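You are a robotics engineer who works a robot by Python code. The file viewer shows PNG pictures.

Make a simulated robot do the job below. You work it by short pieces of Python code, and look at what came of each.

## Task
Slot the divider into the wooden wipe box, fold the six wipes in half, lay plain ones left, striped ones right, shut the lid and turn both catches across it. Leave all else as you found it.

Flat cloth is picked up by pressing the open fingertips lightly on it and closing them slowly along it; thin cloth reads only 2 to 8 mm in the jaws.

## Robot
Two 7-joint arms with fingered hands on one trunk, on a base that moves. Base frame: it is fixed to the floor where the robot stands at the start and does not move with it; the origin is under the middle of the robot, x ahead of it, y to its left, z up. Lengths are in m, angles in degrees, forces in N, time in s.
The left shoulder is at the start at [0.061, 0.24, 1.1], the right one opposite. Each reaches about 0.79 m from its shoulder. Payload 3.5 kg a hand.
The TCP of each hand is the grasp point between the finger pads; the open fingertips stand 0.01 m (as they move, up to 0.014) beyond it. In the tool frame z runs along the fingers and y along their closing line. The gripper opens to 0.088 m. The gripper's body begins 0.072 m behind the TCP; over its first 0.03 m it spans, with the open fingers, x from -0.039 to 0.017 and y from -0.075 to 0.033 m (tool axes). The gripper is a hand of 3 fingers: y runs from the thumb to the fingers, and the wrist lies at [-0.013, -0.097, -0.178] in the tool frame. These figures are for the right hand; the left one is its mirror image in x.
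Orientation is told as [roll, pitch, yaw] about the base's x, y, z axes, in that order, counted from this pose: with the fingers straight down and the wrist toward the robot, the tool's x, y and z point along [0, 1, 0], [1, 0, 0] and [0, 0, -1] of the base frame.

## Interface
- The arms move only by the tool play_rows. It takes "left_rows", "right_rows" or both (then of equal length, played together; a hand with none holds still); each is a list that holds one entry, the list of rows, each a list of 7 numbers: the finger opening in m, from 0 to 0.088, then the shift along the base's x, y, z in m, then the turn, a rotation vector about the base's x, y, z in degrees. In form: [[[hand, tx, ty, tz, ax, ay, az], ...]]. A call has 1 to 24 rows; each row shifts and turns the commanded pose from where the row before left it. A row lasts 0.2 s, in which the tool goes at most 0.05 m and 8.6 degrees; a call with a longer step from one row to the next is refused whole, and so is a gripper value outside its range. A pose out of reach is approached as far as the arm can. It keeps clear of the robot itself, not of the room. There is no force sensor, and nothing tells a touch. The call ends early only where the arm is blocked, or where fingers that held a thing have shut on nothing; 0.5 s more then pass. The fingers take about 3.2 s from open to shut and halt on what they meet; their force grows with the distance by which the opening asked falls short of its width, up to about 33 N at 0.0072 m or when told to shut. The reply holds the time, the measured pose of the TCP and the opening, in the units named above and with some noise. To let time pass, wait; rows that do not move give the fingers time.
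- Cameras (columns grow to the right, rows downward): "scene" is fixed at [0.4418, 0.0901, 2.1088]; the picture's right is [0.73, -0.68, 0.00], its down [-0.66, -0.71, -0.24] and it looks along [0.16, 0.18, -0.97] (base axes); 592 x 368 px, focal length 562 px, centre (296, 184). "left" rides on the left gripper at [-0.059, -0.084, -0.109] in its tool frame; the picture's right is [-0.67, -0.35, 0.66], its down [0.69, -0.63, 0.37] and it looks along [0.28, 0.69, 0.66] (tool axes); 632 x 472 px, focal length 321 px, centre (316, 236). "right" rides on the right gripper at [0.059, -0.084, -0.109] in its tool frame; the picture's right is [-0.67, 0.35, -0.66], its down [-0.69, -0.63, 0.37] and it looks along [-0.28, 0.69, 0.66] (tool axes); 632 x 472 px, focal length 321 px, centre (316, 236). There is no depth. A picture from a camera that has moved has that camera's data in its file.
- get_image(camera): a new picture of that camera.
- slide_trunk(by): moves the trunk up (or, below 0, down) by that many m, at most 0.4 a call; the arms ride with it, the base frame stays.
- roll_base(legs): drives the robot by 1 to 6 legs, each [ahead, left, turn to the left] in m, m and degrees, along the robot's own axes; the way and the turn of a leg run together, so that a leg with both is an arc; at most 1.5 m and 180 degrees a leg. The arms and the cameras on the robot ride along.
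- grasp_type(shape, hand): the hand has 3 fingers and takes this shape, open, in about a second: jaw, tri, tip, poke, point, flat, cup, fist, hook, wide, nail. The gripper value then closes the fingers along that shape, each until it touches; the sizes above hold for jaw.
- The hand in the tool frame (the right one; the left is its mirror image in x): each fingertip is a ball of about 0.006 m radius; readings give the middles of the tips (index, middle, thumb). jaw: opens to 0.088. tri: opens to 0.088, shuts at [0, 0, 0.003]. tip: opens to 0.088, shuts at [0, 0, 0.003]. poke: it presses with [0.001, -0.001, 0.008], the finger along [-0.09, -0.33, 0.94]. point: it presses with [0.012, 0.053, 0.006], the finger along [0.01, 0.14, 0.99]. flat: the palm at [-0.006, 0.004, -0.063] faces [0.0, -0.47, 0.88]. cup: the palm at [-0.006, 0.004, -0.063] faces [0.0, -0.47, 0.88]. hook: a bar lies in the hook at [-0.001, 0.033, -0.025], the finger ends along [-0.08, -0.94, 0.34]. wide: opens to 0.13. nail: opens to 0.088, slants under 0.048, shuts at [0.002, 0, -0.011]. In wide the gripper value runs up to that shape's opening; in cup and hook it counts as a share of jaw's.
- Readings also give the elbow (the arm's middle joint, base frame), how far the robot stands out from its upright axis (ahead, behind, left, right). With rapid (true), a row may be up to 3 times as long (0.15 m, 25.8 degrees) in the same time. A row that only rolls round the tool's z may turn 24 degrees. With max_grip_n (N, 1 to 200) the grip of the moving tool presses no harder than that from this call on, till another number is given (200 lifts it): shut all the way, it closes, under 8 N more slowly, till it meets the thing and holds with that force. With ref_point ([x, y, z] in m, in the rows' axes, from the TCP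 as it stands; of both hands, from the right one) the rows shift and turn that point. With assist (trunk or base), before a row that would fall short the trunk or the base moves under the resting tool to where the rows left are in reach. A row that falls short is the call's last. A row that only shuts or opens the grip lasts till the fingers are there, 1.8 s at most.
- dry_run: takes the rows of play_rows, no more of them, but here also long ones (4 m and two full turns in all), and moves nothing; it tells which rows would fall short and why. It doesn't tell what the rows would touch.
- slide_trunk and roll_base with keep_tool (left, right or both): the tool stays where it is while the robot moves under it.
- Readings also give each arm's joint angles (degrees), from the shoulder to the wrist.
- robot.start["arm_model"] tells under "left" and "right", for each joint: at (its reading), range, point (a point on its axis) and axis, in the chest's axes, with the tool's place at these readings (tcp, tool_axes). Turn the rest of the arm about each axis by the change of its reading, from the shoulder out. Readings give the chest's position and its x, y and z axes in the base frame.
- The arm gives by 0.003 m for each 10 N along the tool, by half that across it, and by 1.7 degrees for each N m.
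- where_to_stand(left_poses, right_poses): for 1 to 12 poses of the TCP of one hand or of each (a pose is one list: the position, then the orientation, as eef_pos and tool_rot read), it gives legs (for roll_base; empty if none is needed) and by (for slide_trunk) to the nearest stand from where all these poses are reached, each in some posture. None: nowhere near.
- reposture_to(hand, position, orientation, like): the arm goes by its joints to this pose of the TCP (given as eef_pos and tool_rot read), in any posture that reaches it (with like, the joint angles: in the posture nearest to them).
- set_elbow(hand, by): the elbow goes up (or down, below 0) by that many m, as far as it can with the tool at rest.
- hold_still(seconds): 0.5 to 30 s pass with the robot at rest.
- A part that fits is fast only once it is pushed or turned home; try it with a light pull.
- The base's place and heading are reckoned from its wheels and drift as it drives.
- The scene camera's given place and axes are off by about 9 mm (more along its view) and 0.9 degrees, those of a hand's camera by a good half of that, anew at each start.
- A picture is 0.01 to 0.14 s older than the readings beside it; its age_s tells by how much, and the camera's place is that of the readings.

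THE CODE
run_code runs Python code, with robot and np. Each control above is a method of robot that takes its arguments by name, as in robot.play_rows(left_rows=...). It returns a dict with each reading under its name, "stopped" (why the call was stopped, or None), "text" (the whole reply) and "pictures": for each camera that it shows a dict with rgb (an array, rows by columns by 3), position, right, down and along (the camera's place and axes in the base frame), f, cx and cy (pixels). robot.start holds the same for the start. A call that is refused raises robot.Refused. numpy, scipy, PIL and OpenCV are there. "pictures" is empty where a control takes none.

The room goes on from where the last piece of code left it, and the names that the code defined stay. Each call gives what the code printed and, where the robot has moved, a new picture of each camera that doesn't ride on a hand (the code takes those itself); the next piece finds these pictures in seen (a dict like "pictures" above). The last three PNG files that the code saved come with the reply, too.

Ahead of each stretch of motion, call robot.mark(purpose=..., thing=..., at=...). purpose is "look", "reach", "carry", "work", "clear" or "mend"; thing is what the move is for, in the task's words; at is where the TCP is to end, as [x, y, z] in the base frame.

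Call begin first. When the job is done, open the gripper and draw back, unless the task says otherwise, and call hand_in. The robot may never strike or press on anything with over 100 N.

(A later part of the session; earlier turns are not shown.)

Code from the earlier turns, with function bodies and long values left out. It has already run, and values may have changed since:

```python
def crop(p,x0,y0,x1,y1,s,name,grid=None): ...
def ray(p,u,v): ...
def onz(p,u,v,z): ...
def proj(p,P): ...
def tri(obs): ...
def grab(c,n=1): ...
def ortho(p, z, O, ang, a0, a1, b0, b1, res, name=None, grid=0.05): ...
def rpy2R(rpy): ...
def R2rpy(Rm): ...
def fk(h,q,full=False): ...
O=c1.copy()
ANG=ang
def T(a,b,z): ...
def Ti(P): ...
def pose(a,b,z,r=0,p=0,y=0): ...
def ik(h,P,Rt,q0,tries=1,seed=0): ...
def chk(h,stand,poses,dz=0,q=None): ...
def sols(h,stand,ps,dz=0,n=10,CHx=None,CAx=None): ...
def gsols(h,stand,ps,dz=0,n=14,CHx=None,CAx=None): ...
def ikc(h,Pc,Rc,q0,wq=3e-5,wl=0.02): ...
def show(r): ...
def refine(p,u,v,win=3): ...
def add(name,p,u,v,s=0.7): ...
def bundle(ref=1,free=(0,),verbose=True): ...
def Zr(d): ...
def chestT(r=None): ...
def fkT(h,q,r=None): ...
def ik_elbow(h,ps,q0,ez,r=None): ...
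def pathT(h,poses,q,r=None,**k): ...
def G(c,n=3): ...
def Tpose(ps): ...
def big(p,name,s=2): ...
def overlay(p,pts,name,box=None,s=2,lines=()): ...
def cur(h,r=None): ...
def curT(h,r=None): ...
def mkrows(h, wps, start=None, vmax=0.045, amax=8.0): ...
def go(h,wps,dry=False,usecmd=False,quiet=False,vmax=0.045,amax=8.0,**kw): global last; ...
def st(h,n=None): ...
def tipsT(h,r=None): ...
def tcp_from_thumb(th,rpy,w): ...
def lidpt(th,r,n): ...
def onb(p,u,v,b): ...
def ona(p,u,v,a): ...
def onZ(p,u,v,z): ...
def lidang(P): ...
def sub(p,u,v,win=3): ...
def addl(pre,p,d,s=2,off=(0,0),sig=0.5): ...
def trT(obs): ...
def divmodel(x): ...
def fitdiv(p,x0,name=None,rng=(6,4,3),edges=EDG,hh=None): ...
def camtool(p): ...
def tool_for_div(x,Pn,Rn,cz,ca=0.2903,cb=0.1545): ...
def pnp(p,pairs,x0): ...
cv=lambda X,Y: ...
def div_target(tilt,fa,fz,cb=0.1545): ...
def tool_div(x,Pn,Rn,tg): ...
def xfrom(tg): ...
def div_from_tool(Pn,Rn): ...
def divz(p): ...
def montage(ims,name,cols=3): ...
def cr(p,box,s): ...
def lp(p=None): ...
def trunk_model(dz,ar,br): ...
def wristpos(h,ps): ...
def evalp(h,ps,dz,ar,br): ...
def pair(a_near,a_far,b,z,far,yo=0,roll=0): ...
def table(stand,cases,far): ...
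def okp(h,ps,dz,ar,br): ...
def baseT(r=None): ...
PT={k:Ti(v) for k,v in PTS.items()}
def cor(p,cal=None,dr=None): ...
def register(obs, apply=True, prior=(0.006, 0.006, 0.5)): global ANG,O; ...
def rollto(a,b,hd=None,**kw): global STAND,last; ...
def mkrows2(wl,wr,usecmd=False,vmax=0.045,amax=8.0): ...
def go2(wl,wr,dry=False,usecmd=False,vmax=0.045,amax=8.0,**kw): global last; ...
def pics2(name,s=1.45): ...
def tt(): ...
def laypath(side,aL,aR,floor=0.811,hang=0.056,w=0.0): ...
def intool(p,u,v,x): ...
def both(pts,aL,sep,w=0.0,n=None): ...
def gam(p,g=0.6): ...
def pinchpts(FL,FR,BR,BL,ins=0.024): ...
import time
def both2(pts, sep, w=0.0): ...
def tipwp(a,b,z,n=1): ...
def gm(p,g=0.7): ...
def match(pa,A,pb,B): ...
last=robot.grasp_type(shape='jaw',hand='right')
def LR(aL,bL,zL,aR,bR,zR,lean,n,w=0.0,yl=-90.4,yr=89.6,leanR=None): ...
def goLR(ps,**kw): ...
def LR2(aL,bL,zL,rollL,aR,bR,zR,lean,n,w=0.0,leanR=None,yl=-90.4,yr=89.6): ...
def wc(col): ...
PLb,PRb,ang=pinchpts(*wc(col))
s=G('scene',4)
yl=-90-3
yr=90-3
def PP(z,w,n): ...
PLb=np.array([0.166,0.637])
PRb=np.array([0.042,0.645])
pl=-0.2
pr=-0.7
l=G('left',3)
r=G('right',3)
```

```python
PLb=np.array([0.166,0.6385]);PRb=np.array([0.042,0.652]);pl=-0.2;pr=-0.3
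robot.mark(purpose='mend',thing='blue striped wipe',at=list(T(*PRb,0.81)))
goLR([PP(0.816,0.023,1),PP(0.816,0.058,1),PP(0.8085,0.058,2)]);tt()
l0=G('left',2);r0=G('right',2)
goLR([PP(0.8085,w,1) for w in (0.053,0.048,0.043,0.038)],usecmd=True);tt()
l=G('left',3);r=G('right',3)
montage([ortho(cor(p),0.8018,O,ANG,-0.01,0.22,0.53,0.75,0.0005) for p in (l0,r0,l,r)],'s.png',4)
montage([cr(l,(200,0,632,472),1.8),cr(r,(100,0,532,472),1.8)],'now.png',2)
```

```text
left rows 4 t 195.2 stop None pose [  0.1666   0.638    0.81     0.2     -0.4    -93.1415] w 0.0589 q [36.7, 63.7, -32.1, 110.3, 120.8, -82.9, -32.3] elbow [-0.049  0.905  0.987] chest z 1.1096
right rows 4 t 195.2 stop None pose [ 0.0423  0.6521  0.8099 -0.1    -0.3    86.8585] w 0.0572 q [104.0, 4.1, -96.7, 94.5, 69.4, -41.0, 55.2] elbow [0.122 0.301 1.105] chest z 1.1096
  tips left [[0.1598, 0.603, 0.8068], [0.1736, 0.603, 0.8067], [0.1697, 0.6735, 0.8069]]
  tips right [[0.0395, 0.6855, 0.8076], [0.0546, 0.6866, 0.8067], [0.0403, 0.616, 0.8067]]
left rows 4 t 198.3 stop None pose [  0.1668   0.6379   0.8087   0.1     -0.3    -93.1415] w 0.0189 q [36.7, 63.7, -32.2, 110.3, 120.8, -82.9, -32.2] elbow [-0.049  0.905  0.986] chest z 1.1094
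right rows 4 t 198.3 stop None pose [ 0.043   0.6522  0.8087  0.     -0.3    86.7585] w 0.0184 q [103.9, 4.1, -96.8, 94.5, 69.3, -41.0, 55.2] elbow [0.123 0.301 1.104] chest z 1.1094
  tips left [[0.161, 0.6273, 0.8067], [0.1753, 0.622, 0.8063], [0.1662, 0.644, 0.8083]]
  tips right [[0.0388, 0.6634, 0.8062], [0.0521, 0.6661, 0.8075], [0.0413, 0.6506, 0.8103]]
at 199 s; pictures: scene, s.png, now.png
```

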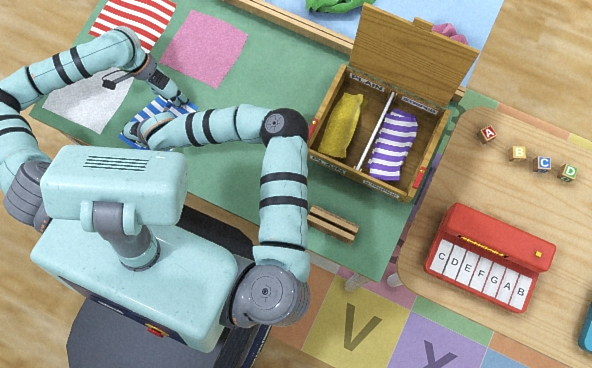

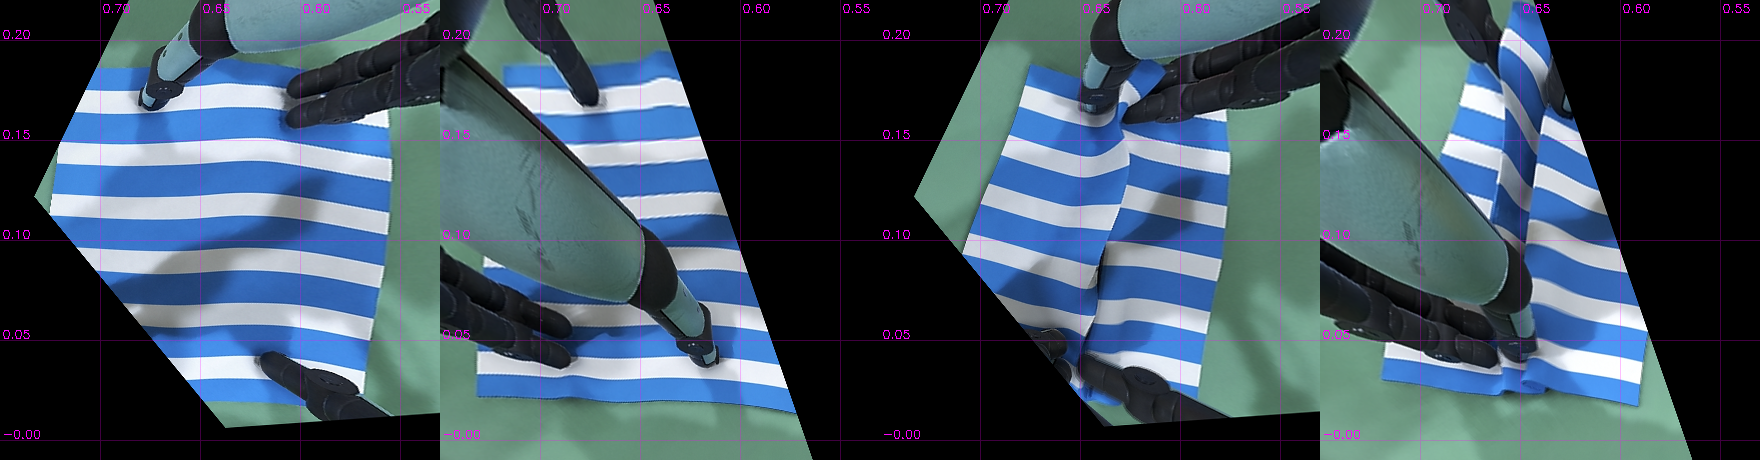

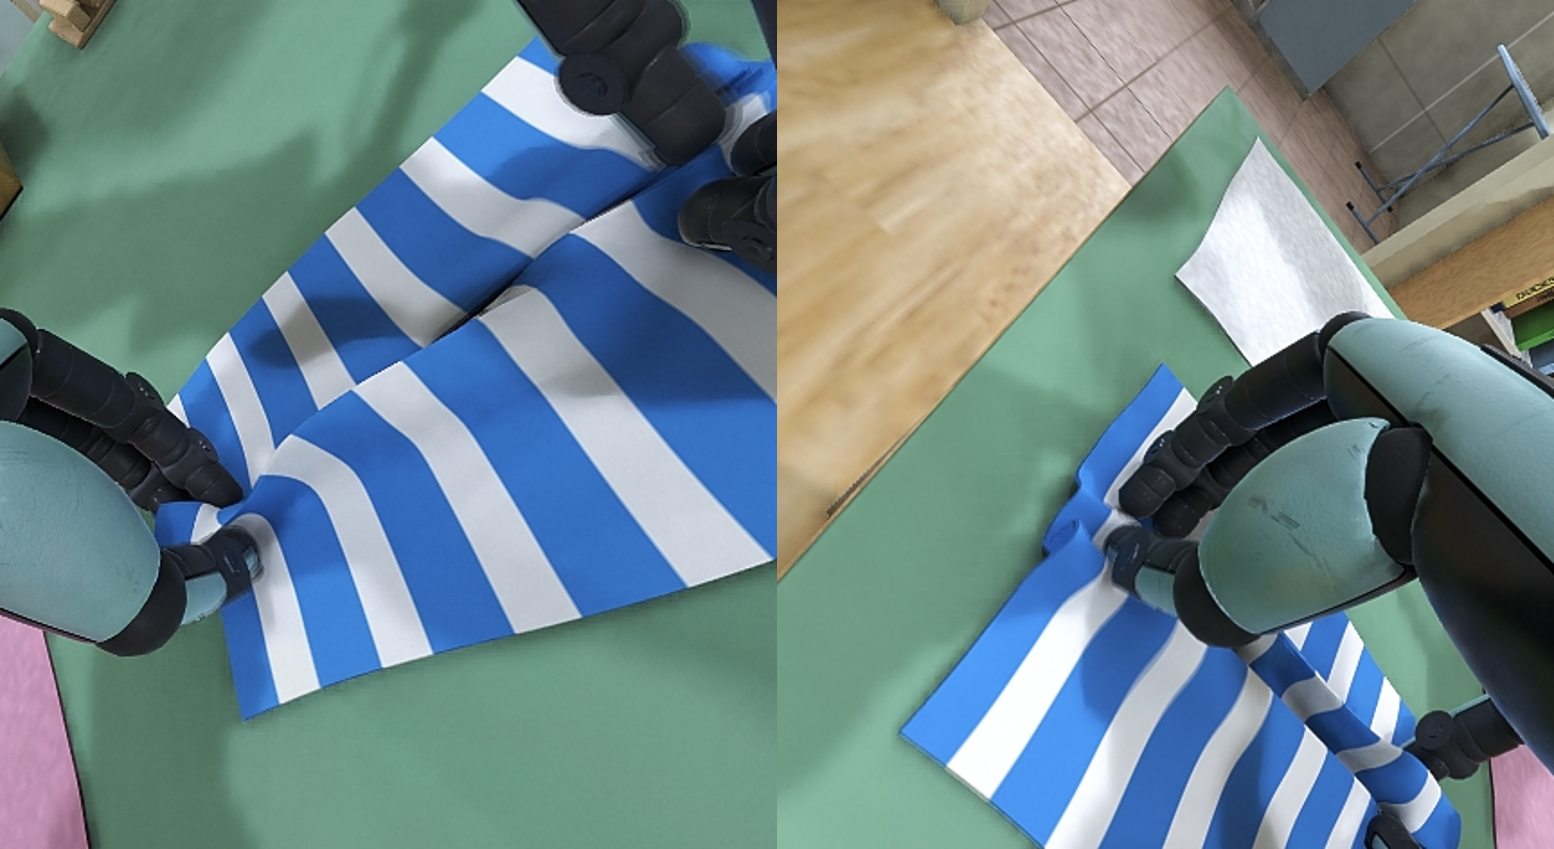

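```python
goLR([PP(0.8098,0.0,4)],usecmd=True,max_grip_n=10);tt()
robot.mark(purpose='carry',thing='blue striped wipe',at=list(T(0.17,0.60,0.92)))
go2([(0.166,0.638,0.825,0,0,-92,0,1),(0.168,0.636,0.86,0,0,-90.4,0,2),(0.175,0.62,0.91,0,0,-90.4,0,2)],
    [(0.043,0.651,0.825,0,0,88,0,1),(0.044,0.642,0.86,0,0,89.6,0,2),(0.051,0.62,0.91,0,0,89.6,0,2)],usecmd=not last['stopped']);tt()
time.sleep(1.5)
l=G('left',2);r=G('right',2)
montage([cr(l,(200,0,632,472),1.8),cr(r,(100,0,532,472),1.8)],'now.png',2)
```

```text
left rows 4 t 200.4 stop None pose [  0.1666   0.6379   0.8095   0.1     -0.4    -93.1415] w 0.01 q [36.8, 63.8, -32.1, 110.4, 120.9, -82.9, -32.1] elbow [-0.049  0.906  0.987] chest z 1.1094
right rows 4 t 200.4 stop None pose [ 0.0424  0.6522  0.8096  0.     -0.3    86.7585] w 0.0097 q [104.0, 4.2, -96.7, 94.7, 69.3, -41.1, 55.4] elbow [0.123 0.301 1.105] chest z 1.1094
  tips left [[0.1613, 0.629, 0.807], [0.1749, 0.627, 0.8075], [0.1657, 0.6405, 0.8098]]
  tips right [[0.0376, 0.6617, 0.8067], [0.0519, 0.6614, 0.807], [0.0414, 0.6492, 0.8097]]
left rows 5 t 202.5 stop None pose [  0.1753   0.6193   0.9083   0.2      0.1    -90.6415] w 0.0084 q [49.7, 69.6, -32.0, 115.8, 129.7, -86.4, -17.5] elbow [-0.02   0.91   1.041] chest z 1.1093
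right rows 5 t 202.5 stop None pose [ 0.0515  0.6193  0.9083  0.1    -0.2    89.4585] w 0.0051 q [115.3, 16.6, -90.9, 105.9, 86.4, -41.8, 47.2] elbow [0.13  0.259 1.187] chest z 1.1093
  tips left [[0.1715, 0.6101, 0.9053], [0.1856, 0.6099, 0.9062], [0.1743, 0.6219, 0.9086]]
  tips right [[0.0462, 0.6274, 0.9049], [0.0607, 0.6261, 0.9062], [0.0516, 0.6166, 0.9068]]
at 204 s; pictures: scene, now.png
```

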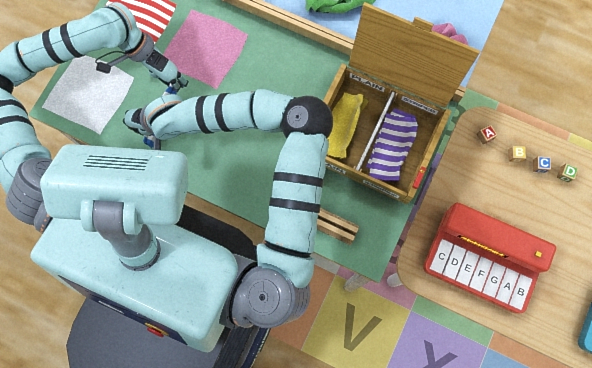

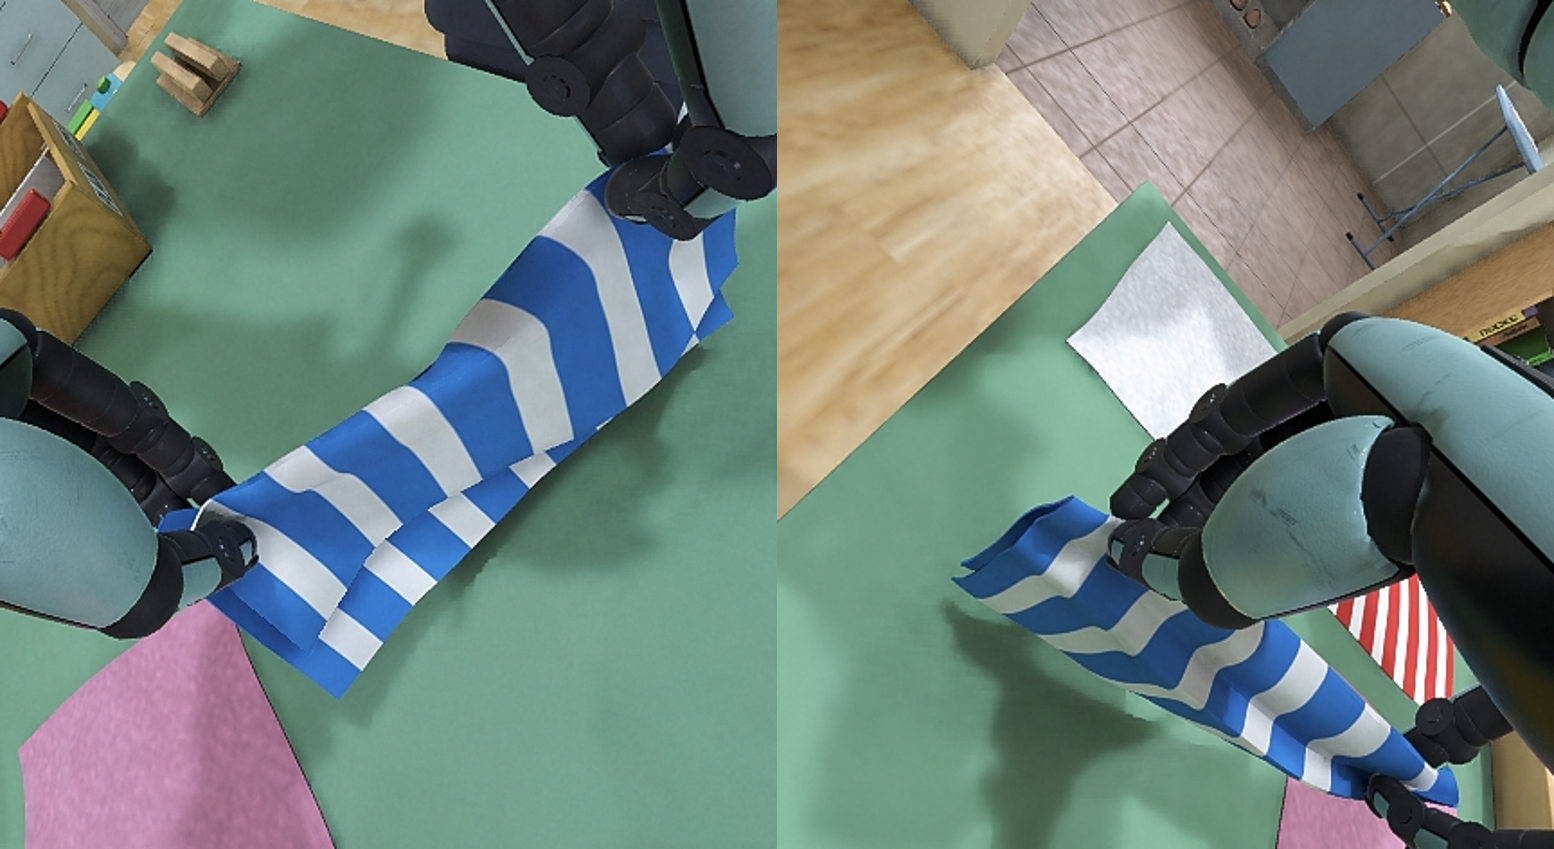

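```python
crop(r,180,260,490,460,5,'r.png',20)
crop(l,280,80,632,400,3.6,'l.png',20)
for nm,a,b in [('R corner',(197,321.5),(607,176)),('L corner',(202,313),(610,146))]:
    print(nm,trT([(r,*a),(l,*b)]))
for nm,p,uv in [('farR',l,(389.5,388)),('farL',l,(369,363)),('R w4f',l,(462,304)),('L w4f',l,(448,276))]:
    print(nm,[np.round(onZ(p,*uv,z),3).tolist() for z in (.83,.84,.85,.86,.87)])
```

```text
R corner (array([0.0386, 0.6194, 0.8158]), array([0.5, 0.8]))
L corner (array([0.0334, 0.6171, 0.8357]), array([0.7, 1.1]))
farR [[0.203, 0.642, 0.83], [0.199, 0.646, 0.84], [0.194, 0.649, 0.85], [0.189, 0.652, 0.86], [0.185, 0.655, 0.87]]
farL [[0.208, 0.623, 0.83], [0.203, 0.627, 0.84], [0.198, 0.632, 0.85], [0.193, 0.636, 0.86], [0.188, 0.64, 0.87]]
R w4f [[0.138, 0.63, 0.83], [0.137, 0.634, 0.84], [0.136, 0.638, 0.85], [0.135, 0.642, 0.86], [0.134, 0.646, 0.87]]
L w4f [[0.134, 0.612, 0.83], [0.133, 0.617, 0.84], [0.132, 0.622, 0.85], [0.131, 0.627, 0.86], [0.13, 0.632, 0.87]]
at 204 s; pictures: r.png, l.png
```

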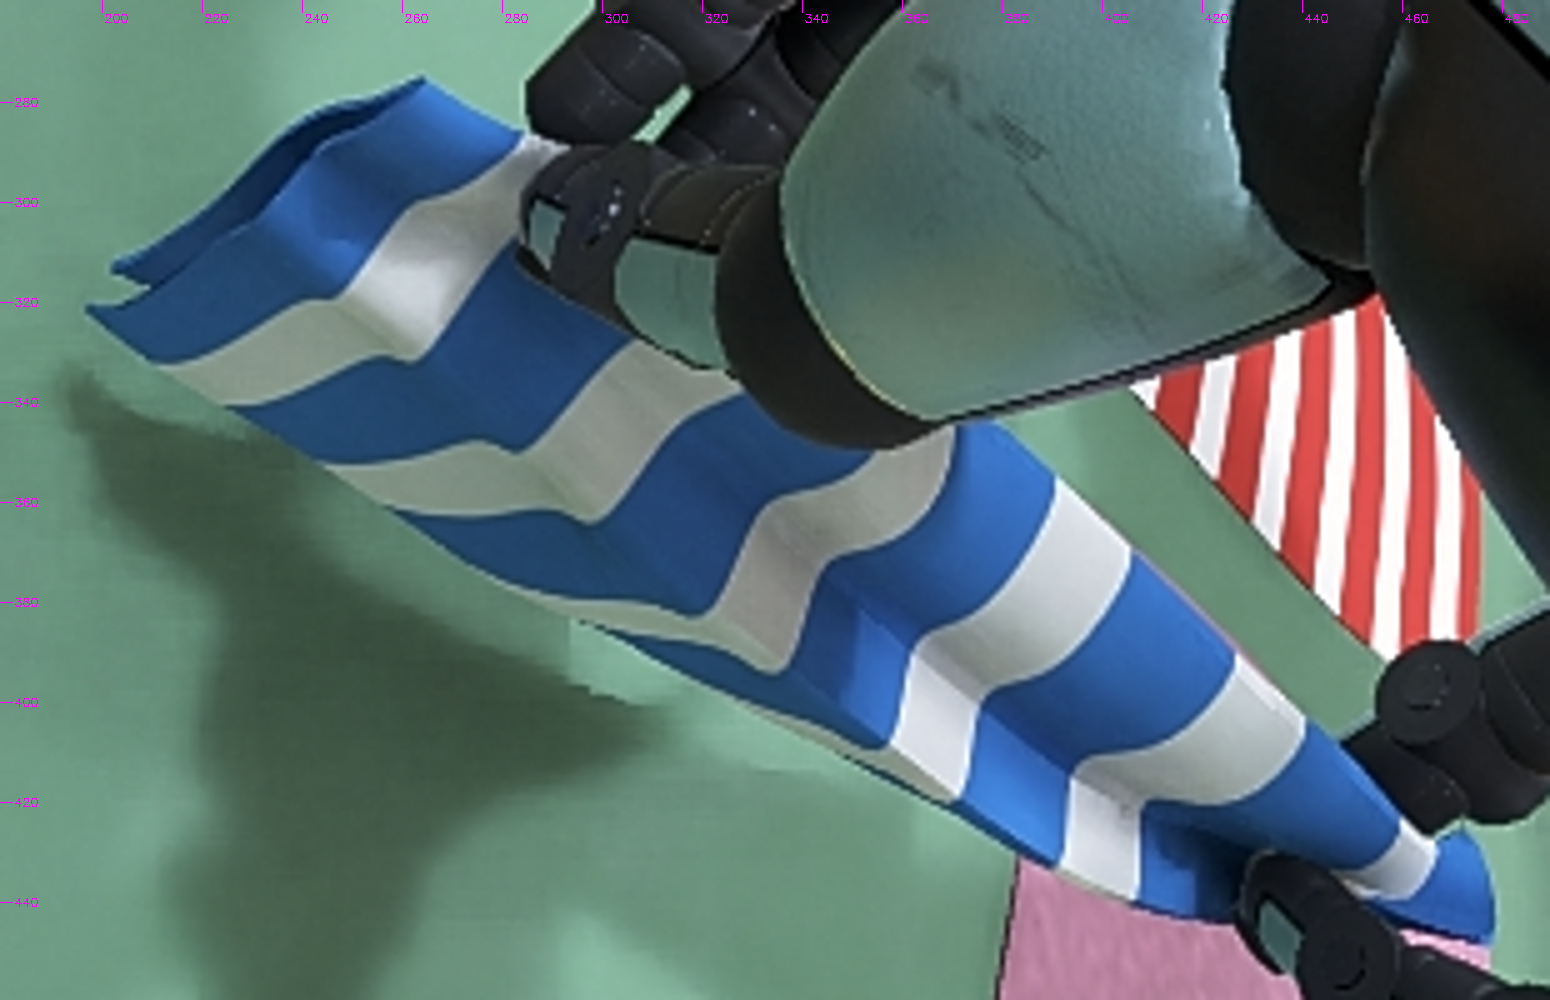

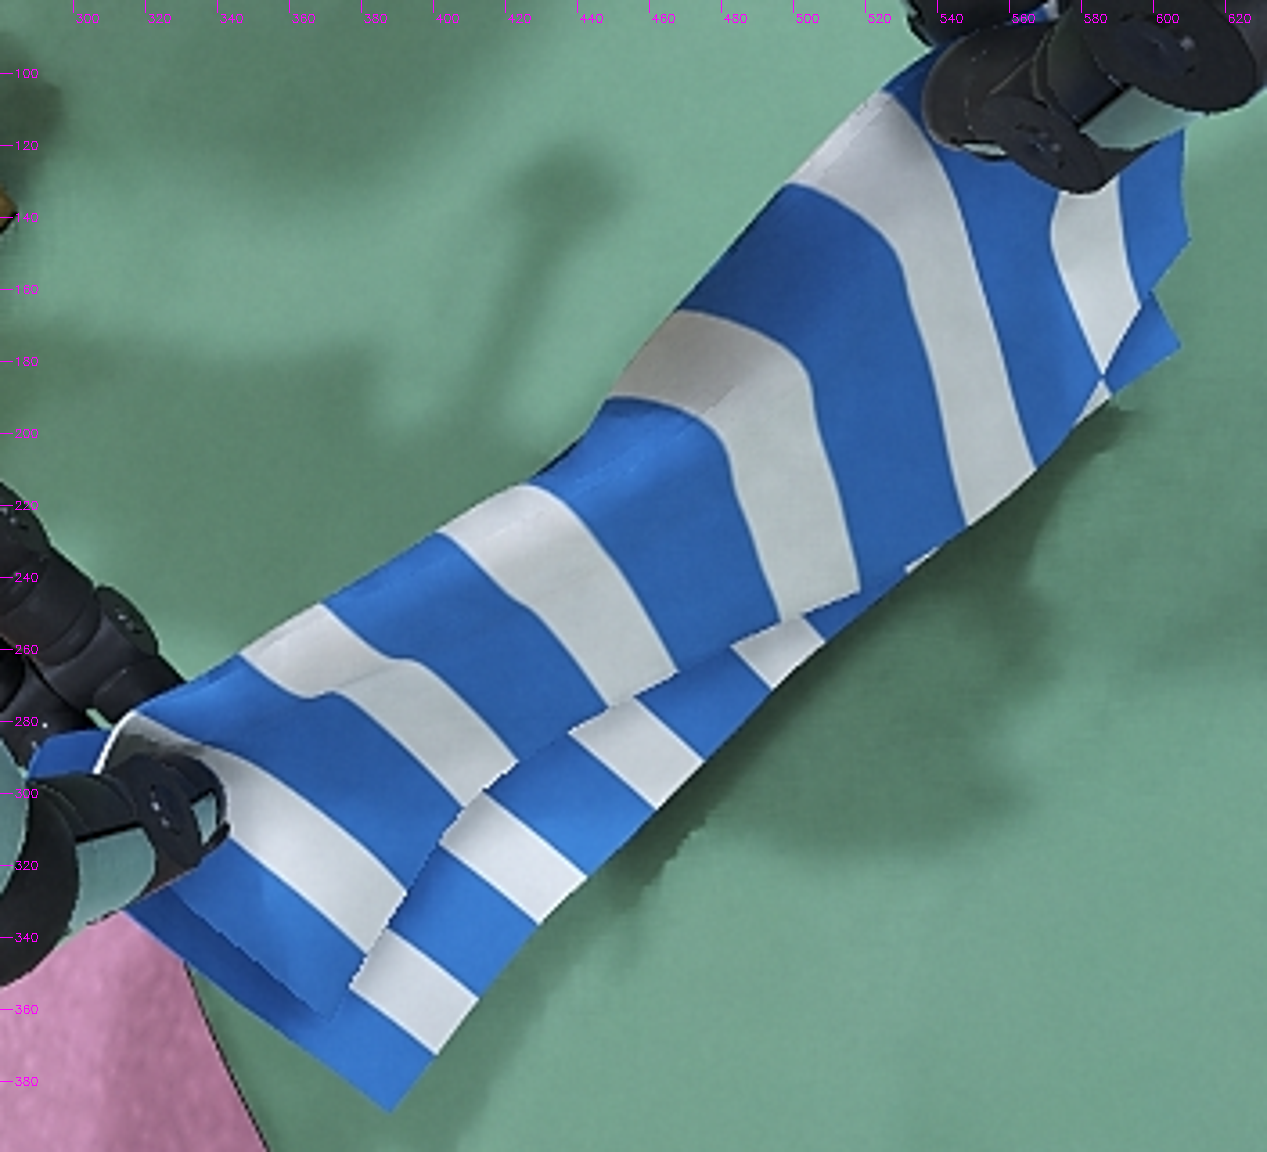

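```python
robot.mark(purpose='carry',thing='blue striped wipe',at=list(T(0.349,0.12,0.91)))
rollto(-0.248,0.214,0.0)
print(curT('left'),curT('right'))
psA=[LR2(0.23,0.385,0.955,0,0.106,0.385,0.965,0,2),LR2(0.31,0.335,0.98,2,0.186,0.335,0.997,0,3),LR2(0.345,0.25,0.98,5,0.221,0.255,0.999,0,2),LR2(0.349,0.16,0.968,7,0.225,0.17,0.985,-3,2),
     LR2(0.349,0.120,0.94,9,0.225,0.134,0.957,-8,2),LR2(0.349,0.120,0.905,10,0.225,0.139,0.922,-14,2)]
psB=[LR2(0.349,0.120,0.889,10,0.225,0.138,0.906,-14,2),LR2(0.349,0.121,0.875,11,0.225,0.137,0.892,-14,2)]
psC=[LR2(0.349,0.114,0.864,12,0.225,0.122,0.880,-14,2),LR2(0.349,0.104,0.851,14,0.225,0.103,0.864,-14,2,leanR=-9),LR2(0.349,0.092,0.840,16,0.225,0.079,0.848,-15,3,leanR=-3)]
ok=goLR(psA+psB+psC,dry=True)
if ok:
    goLR(psA)
    l=G('left',2);r=G('right',2)
    montage([cr(gm(l,0.7),(200,0,632,472),1.8),cr(gm(r,0.6),(100,0,532,472),1.8)],'now.png',2)
```

```text
base [-0.2503  0.2159 -0.1415] None 205.8
[  0.179    0.4073   0.9087   0.2      0.2    -91.8415] [ 0.055   0.41    0.9084  0.1    -0.     88.2585]
26 ['every row is in reach']
left rows 15 t 210.0 stop None pose [  0.3493   0.1216   0.9044   9.8     13.9    -90.6415] w 0.0081 q [93.2, 11.0, -55.9, 48.2, 104.4, -87.0, -17.6] elbow [0.133 0.385 1.079] chest z 1.11
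right rows 15 t 210.0 stop None pose [  0.2251   0.141    0.9222   0.     -13.9     89.5585] w 0.0051 q [78.5, 63.9, -67.7, 106.4, 134.1, -51.5, -33.2] elbow [ 0.061 -0.224  1.1  ] chest z 1.11
at 210 s; pictures: scene, now.png
```

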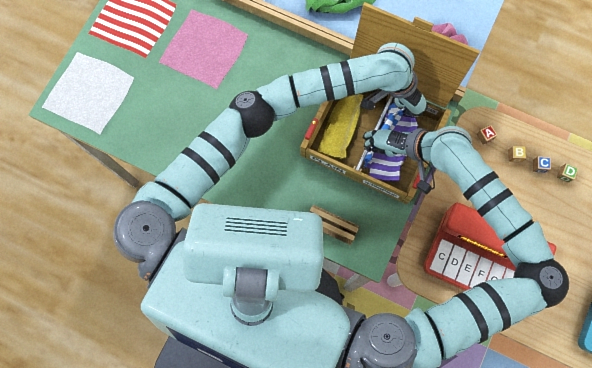

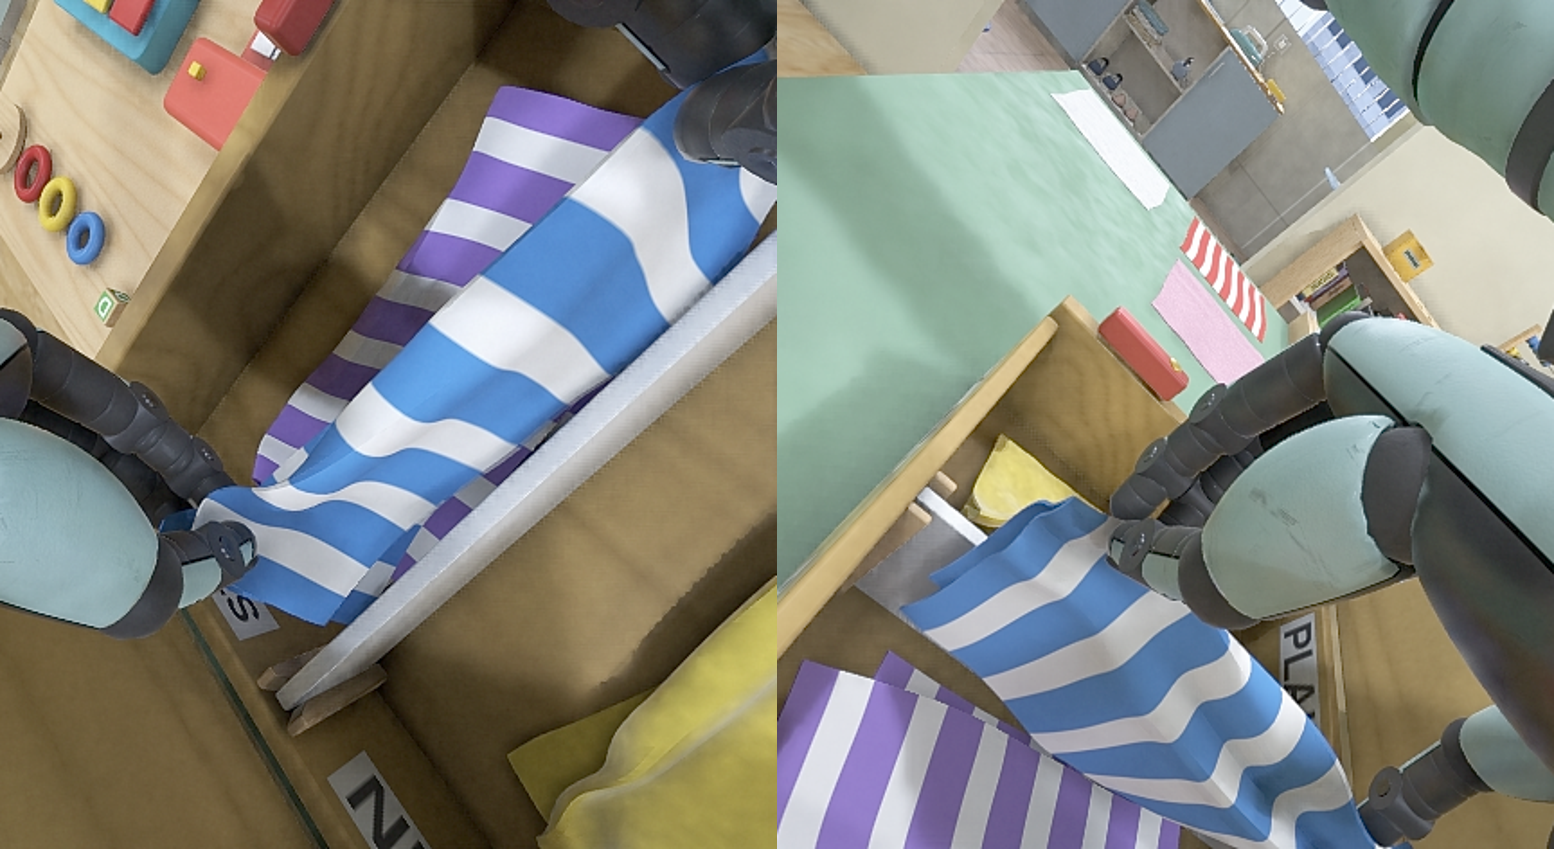

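```python
pts=[PT[k] for k in PT if not k.startswith('w')]
overlay(gm(l),pts,'l.png',(200,0,632,472),2);overlay(gm(r),pts,'r.png',(100,100,532,472),2.4)
for nm,p,uv in [('nearR',r,(168,337.5)),('nearL',r,(185,321)),('farL',l,(383,346)),('farR',l,(392,348))]:
    print(nm,[np.round(onZ(p,*uv,z),3).tolist() for z in (.825,.835,.85)])
```

```text
nearR [[0.205, 0.147, 0.825], [0.203, 0.141, 0.835], [0.2, 0.131, 0.85]]
nearL [[0.208, 0.163, 0.825], [0.206, 0.156, 0.835], [0.202, 0.145, 0.85]]
farL [[0.385, 0.138, 0.825], [0.379, 0.14, 0.835], [0.37, 0.144, 0.85]]
farR [[0.38, 0.143, 0.825], [0.375, 0.145, 0.835], [0.366, 0.148, 0.85]]
at 210 s; pictures: l.png, r.png
```

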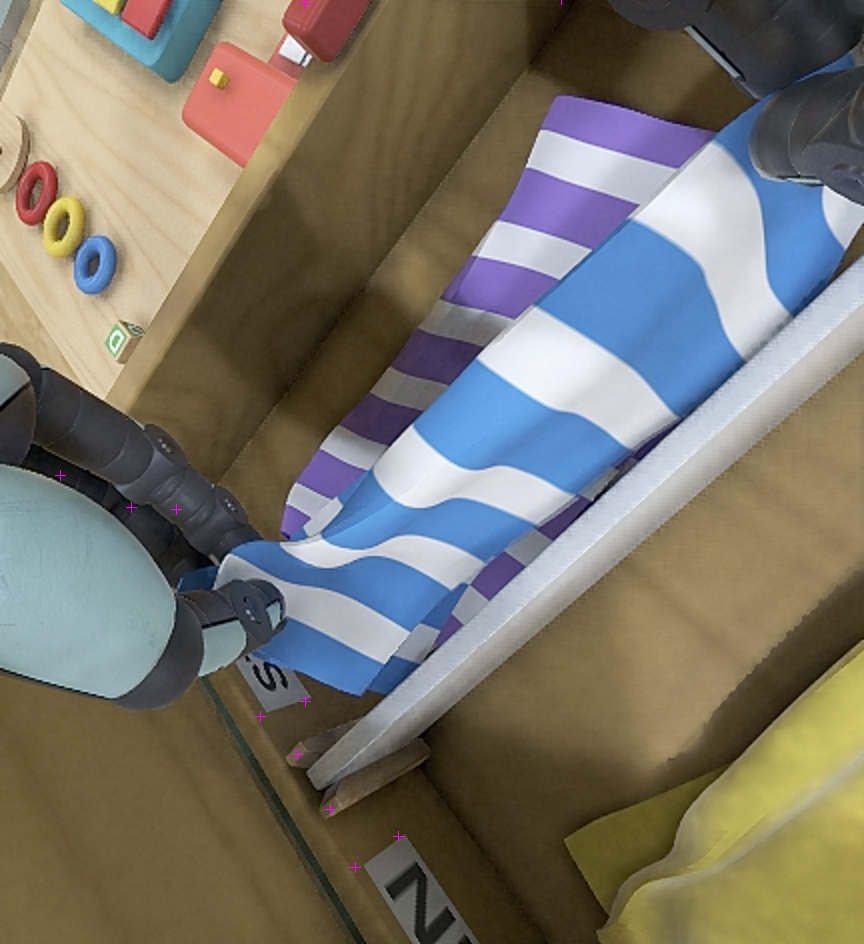

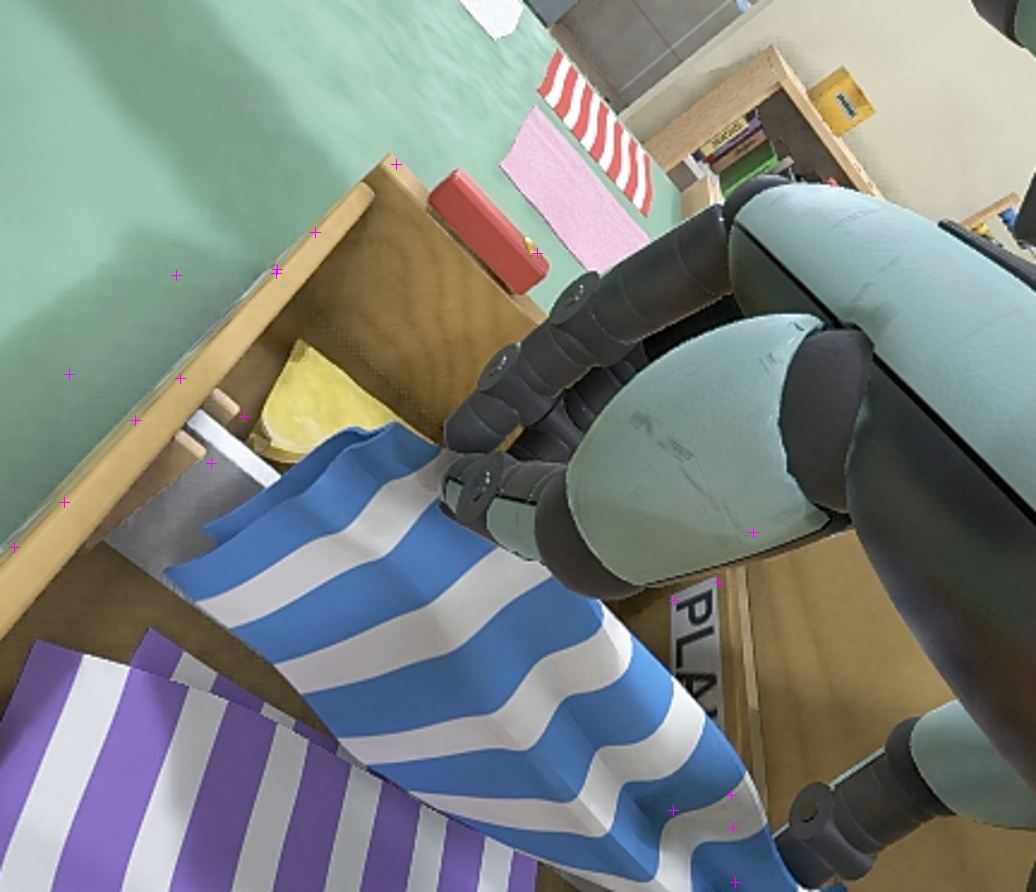

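```python
psB=[LR2(0.349,0.119,0.889,10,0.225,0.137,0.904,-14,2),LR2(0.349,0.120,0.875,11,0.225,0.134,0.890,-14,2)]
goLR(psB,usecmd=True)
r1=G('right',2)
psC=[LR2(0.349,0.114,0.864,12,0.225,0.121,0.878,-14,2),LR2(0.349,0.104,0.851,14,0.225,0.102,0.862,-14,2,leanR=-9)]
goLR(psC,usecmd=True)
l=G('left',2);r=G('right',2)
montage([cr(gm(r1,0.6),(100,100,532,472),1.4),cr(gm(l,0.7),(200,60,632,432),1.4),cr(gm(r,0.6),(100,100,532,472),1.4)],'now.png',3)
```

```text
left rows 4 t 211.6 stop None pose [  0.3496   0.1217   0.8748  11.      14.2    -90.3415] w 0.0076 q [90.3, 10.3, -57.1, 48.6, 100.4, -83.2, -19.3] elbow [0.13  0.386 1.063] chest z 1.11
right rows 4 t 211.6 stop None pose [  0.2254   0.1359   0.89     0.     -13.9     89.5585] w 0.0051 q [74.4, 62.7, -67.7, 105.1, 132.0, -50.0, -36.7] elbow [ 0.058 -0.224  1.081] chest z 1.11
left rows 4 t 212.9 stop None pose [  0.349    0.1055   0.8503  13.8     14.1    -90.6415] w 0.0076 q [88.8, 7.4, -58.5, 46.9, 95.3, -77.8, -21.9] elbow [0.125 0.374 1.051] chest z 1.11
right rows 4 t 212.9 stop None pose [ 0.2257  0.1036  0.8622  0.1    -8.8    89.5585] w 0.0051 q [72.8, 64.5, -69.3, 104.2, 130.1, -52.8, -37.2] elbow [ 0.05  -0.233  1.079] chest z 1.11
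at 213 s; pictures: scene, now.png
```

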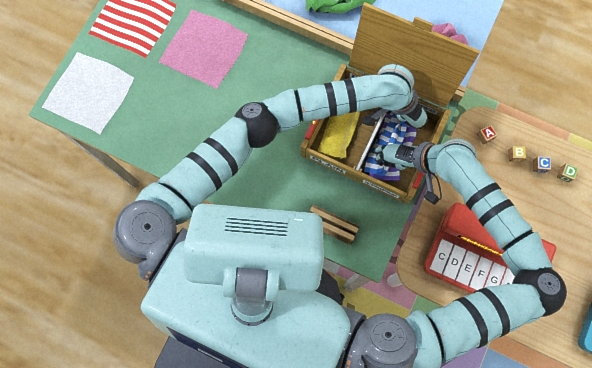

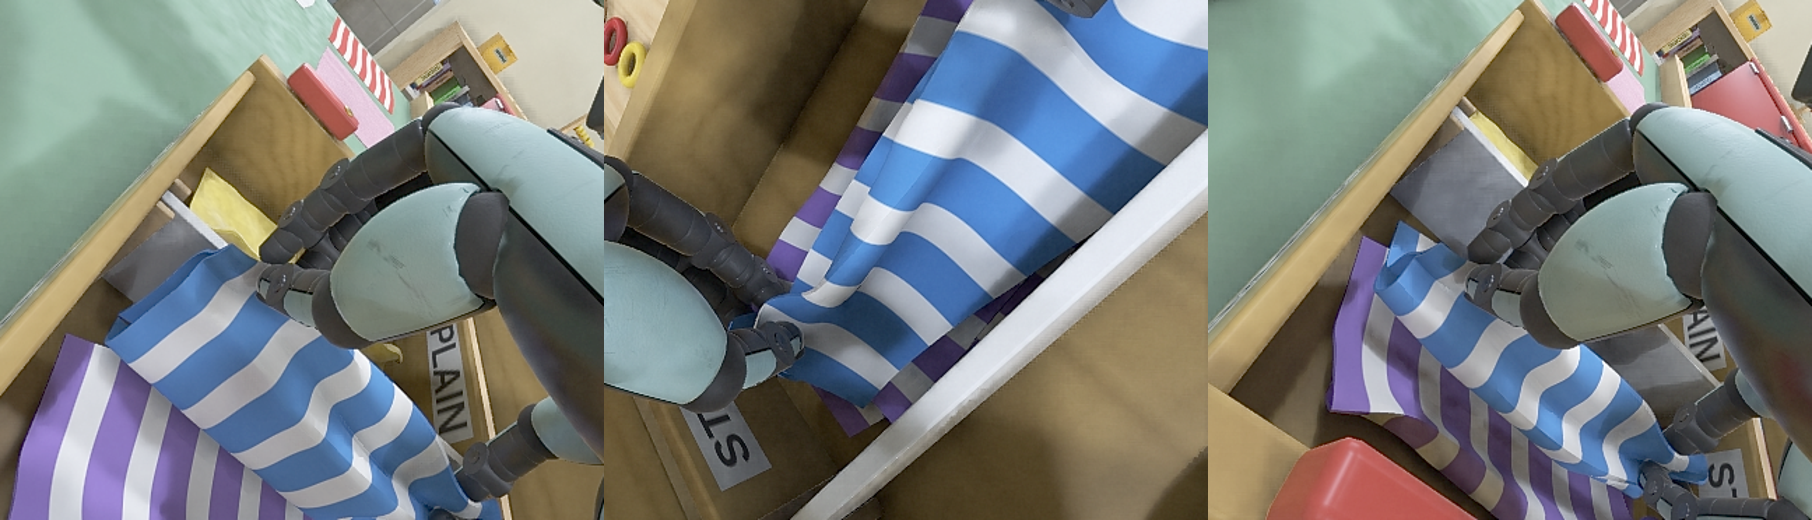

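```python
l=G('left',3);r=G('right',3)
crop(gm(r,0.55),190,230,470,472,5,'r.png',20)
crop(gm(l,0.7),280,20,632,400,3,'l.png',20)
for nm,p,uv in [('nearL',r,(234,258)),('farL',l,(386,351)),('w6',l,(403,338)),('w4',l,(500,257))]:
    print(nm,[np.round(onZ(p,*uv,z),3).tolist() for z in (.816,.82,.825)])
```

```text
nearL [[0.199, 0.137, 0.816], [0.198, 0.134, 0.82], [0.197, 0.129, 0.825]]
farL [[0.362, 0.134, 0.816], [0.36, 0.135, 0.82], [0.356, 0.136, 0.825]]
w6 [[0.35, 0.136, 0.816], [0.347, 0.137, 0.82], [0.345, 0.138, 0.825]]
w4 [[0.291, 0.141, 0.816], [0.29, 0.141, 0.82], [0.289, 0.142, 0.825]]
at 213 s; pictures: r.png, l.png
```

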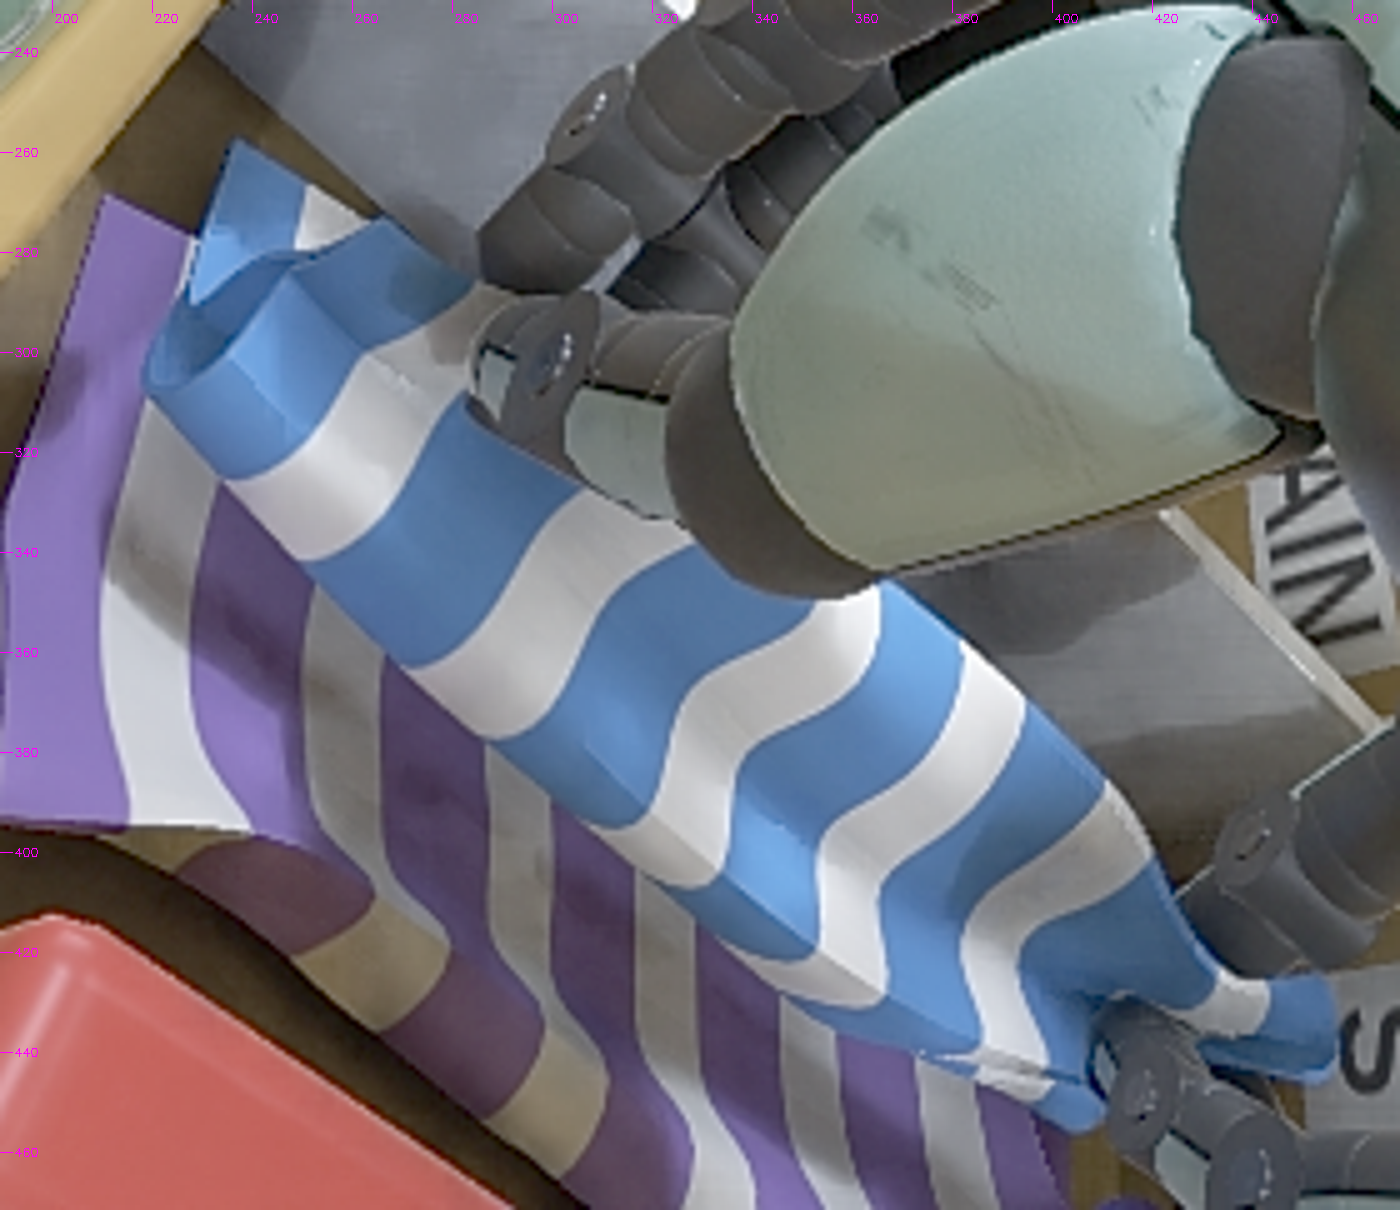

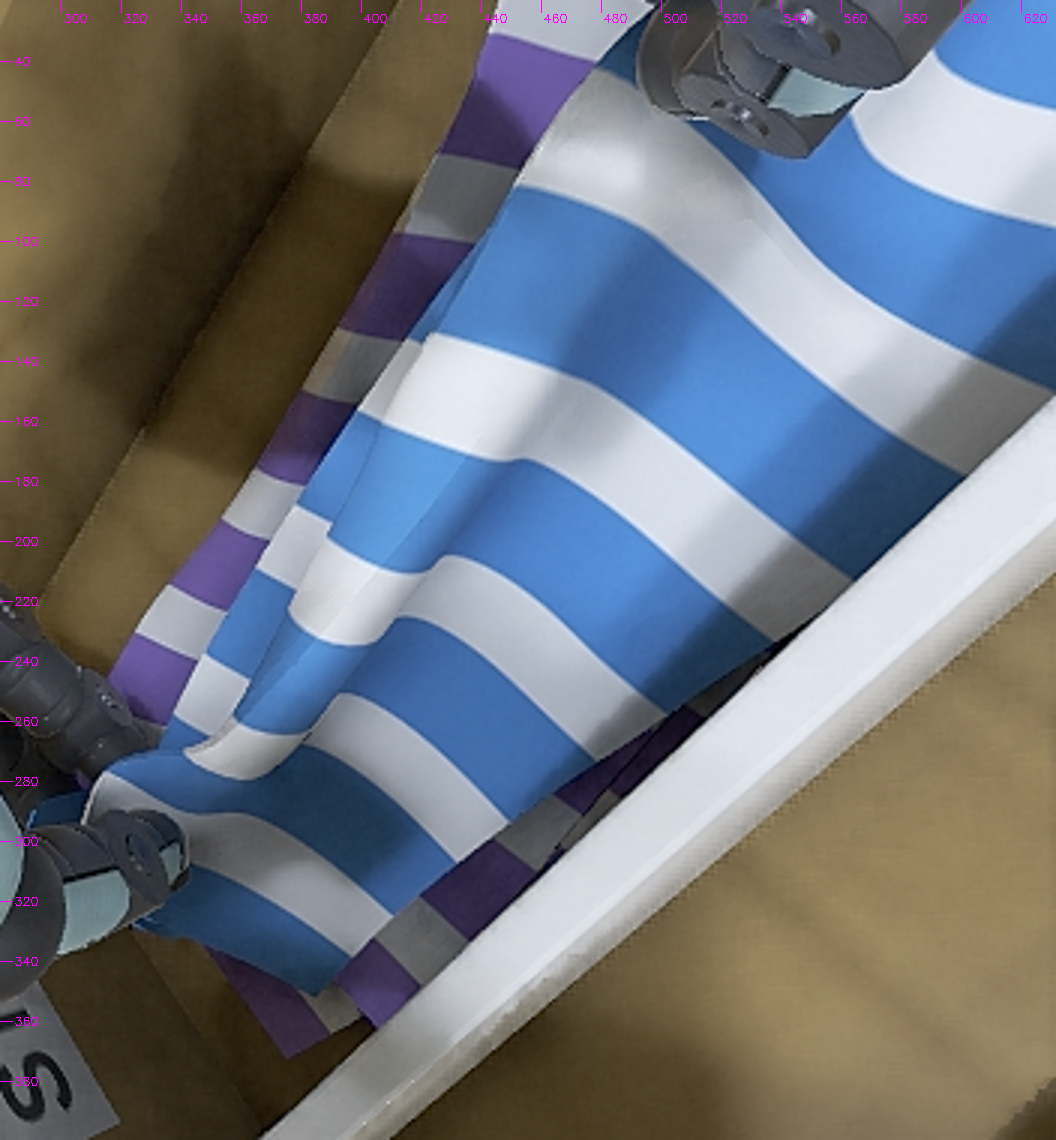

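```python
goLR([LR2(0.349,0.087,0.840,16,0.225,0.077,0.848,-16,3,leanR=-2)],usecmd=True)
robot.mark(purpose='clear',thing='blue striped wipe',at=list(T(0.35,0.11,0.915)))
goLR([LR2(0.349,0.087,0.840,16,0.225,0.077,0.848,-16,3,0.02,leanR=-1),LR2(0.349,0.087,0.872,14,0.225,0.078,0.875,-12,2,0.02,leanR=0),LR2(0.348,0.11,0.92,9,0.225,0.10,0.92,0,2,0.02)],usecmd=True)
l=G('left',4);r=G('right',4);s=G('scene',4)
montage([cr(gm(l,0.7),(0,0,632,472),1.45),cr(gm(r,0.6),(0,0,632,472),1.45)],'now.png',2)
montage([ortho(cor(gm(p)),0.82,O,ANG,0.17,0.42,0.01,0.17,0.0003) for p in (s,l,r)],'s.png',3)
```

```text
left rows 3 t 213.9 stop None pose [  0.3492   0.0882   0.8392  16.1     16.1    -90.3415] w 0.0076 q [90.1, 2.9, -59.9, 41.3, 92.1, -75.4, -23.4] elbow [0.118 0.349 1.051] chest z 1.1097
right rows 3 t 213.9 stop None pose [ 0.2258  0.0791  0.8478 -0.3    -2.1    89.6585] w 0.0051 q [76.0, 66.0, -74.2, 104.4, 126.8, -54.7, -34.3] elbow [ 0.051 -0.234  1.092] chest z 1.1097
left rows 7 t 215.9 stop None pose [  0.348    0.1117   0.92     8.8      0.     -90.5415] w 0.0175 q [87.2, 15.2, -48.6, 56.2, 104.6, -80.0, -20.7] elbow [0.135 0.417 1.056] chest z 1.1097
right rows 7 t 215.9 stop None pose [ 0.2255  0.1018  0.92   -0.     -0.2    89.6585] w 0.0205 q [86.1, 66.2, -73.2, 106.9, 130.5, -61.8, -22.6] elbow [ 0.062 -0.223  1.131] chest z 1.1097
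at 216 s; pictures: scene, now.png, s.png
```

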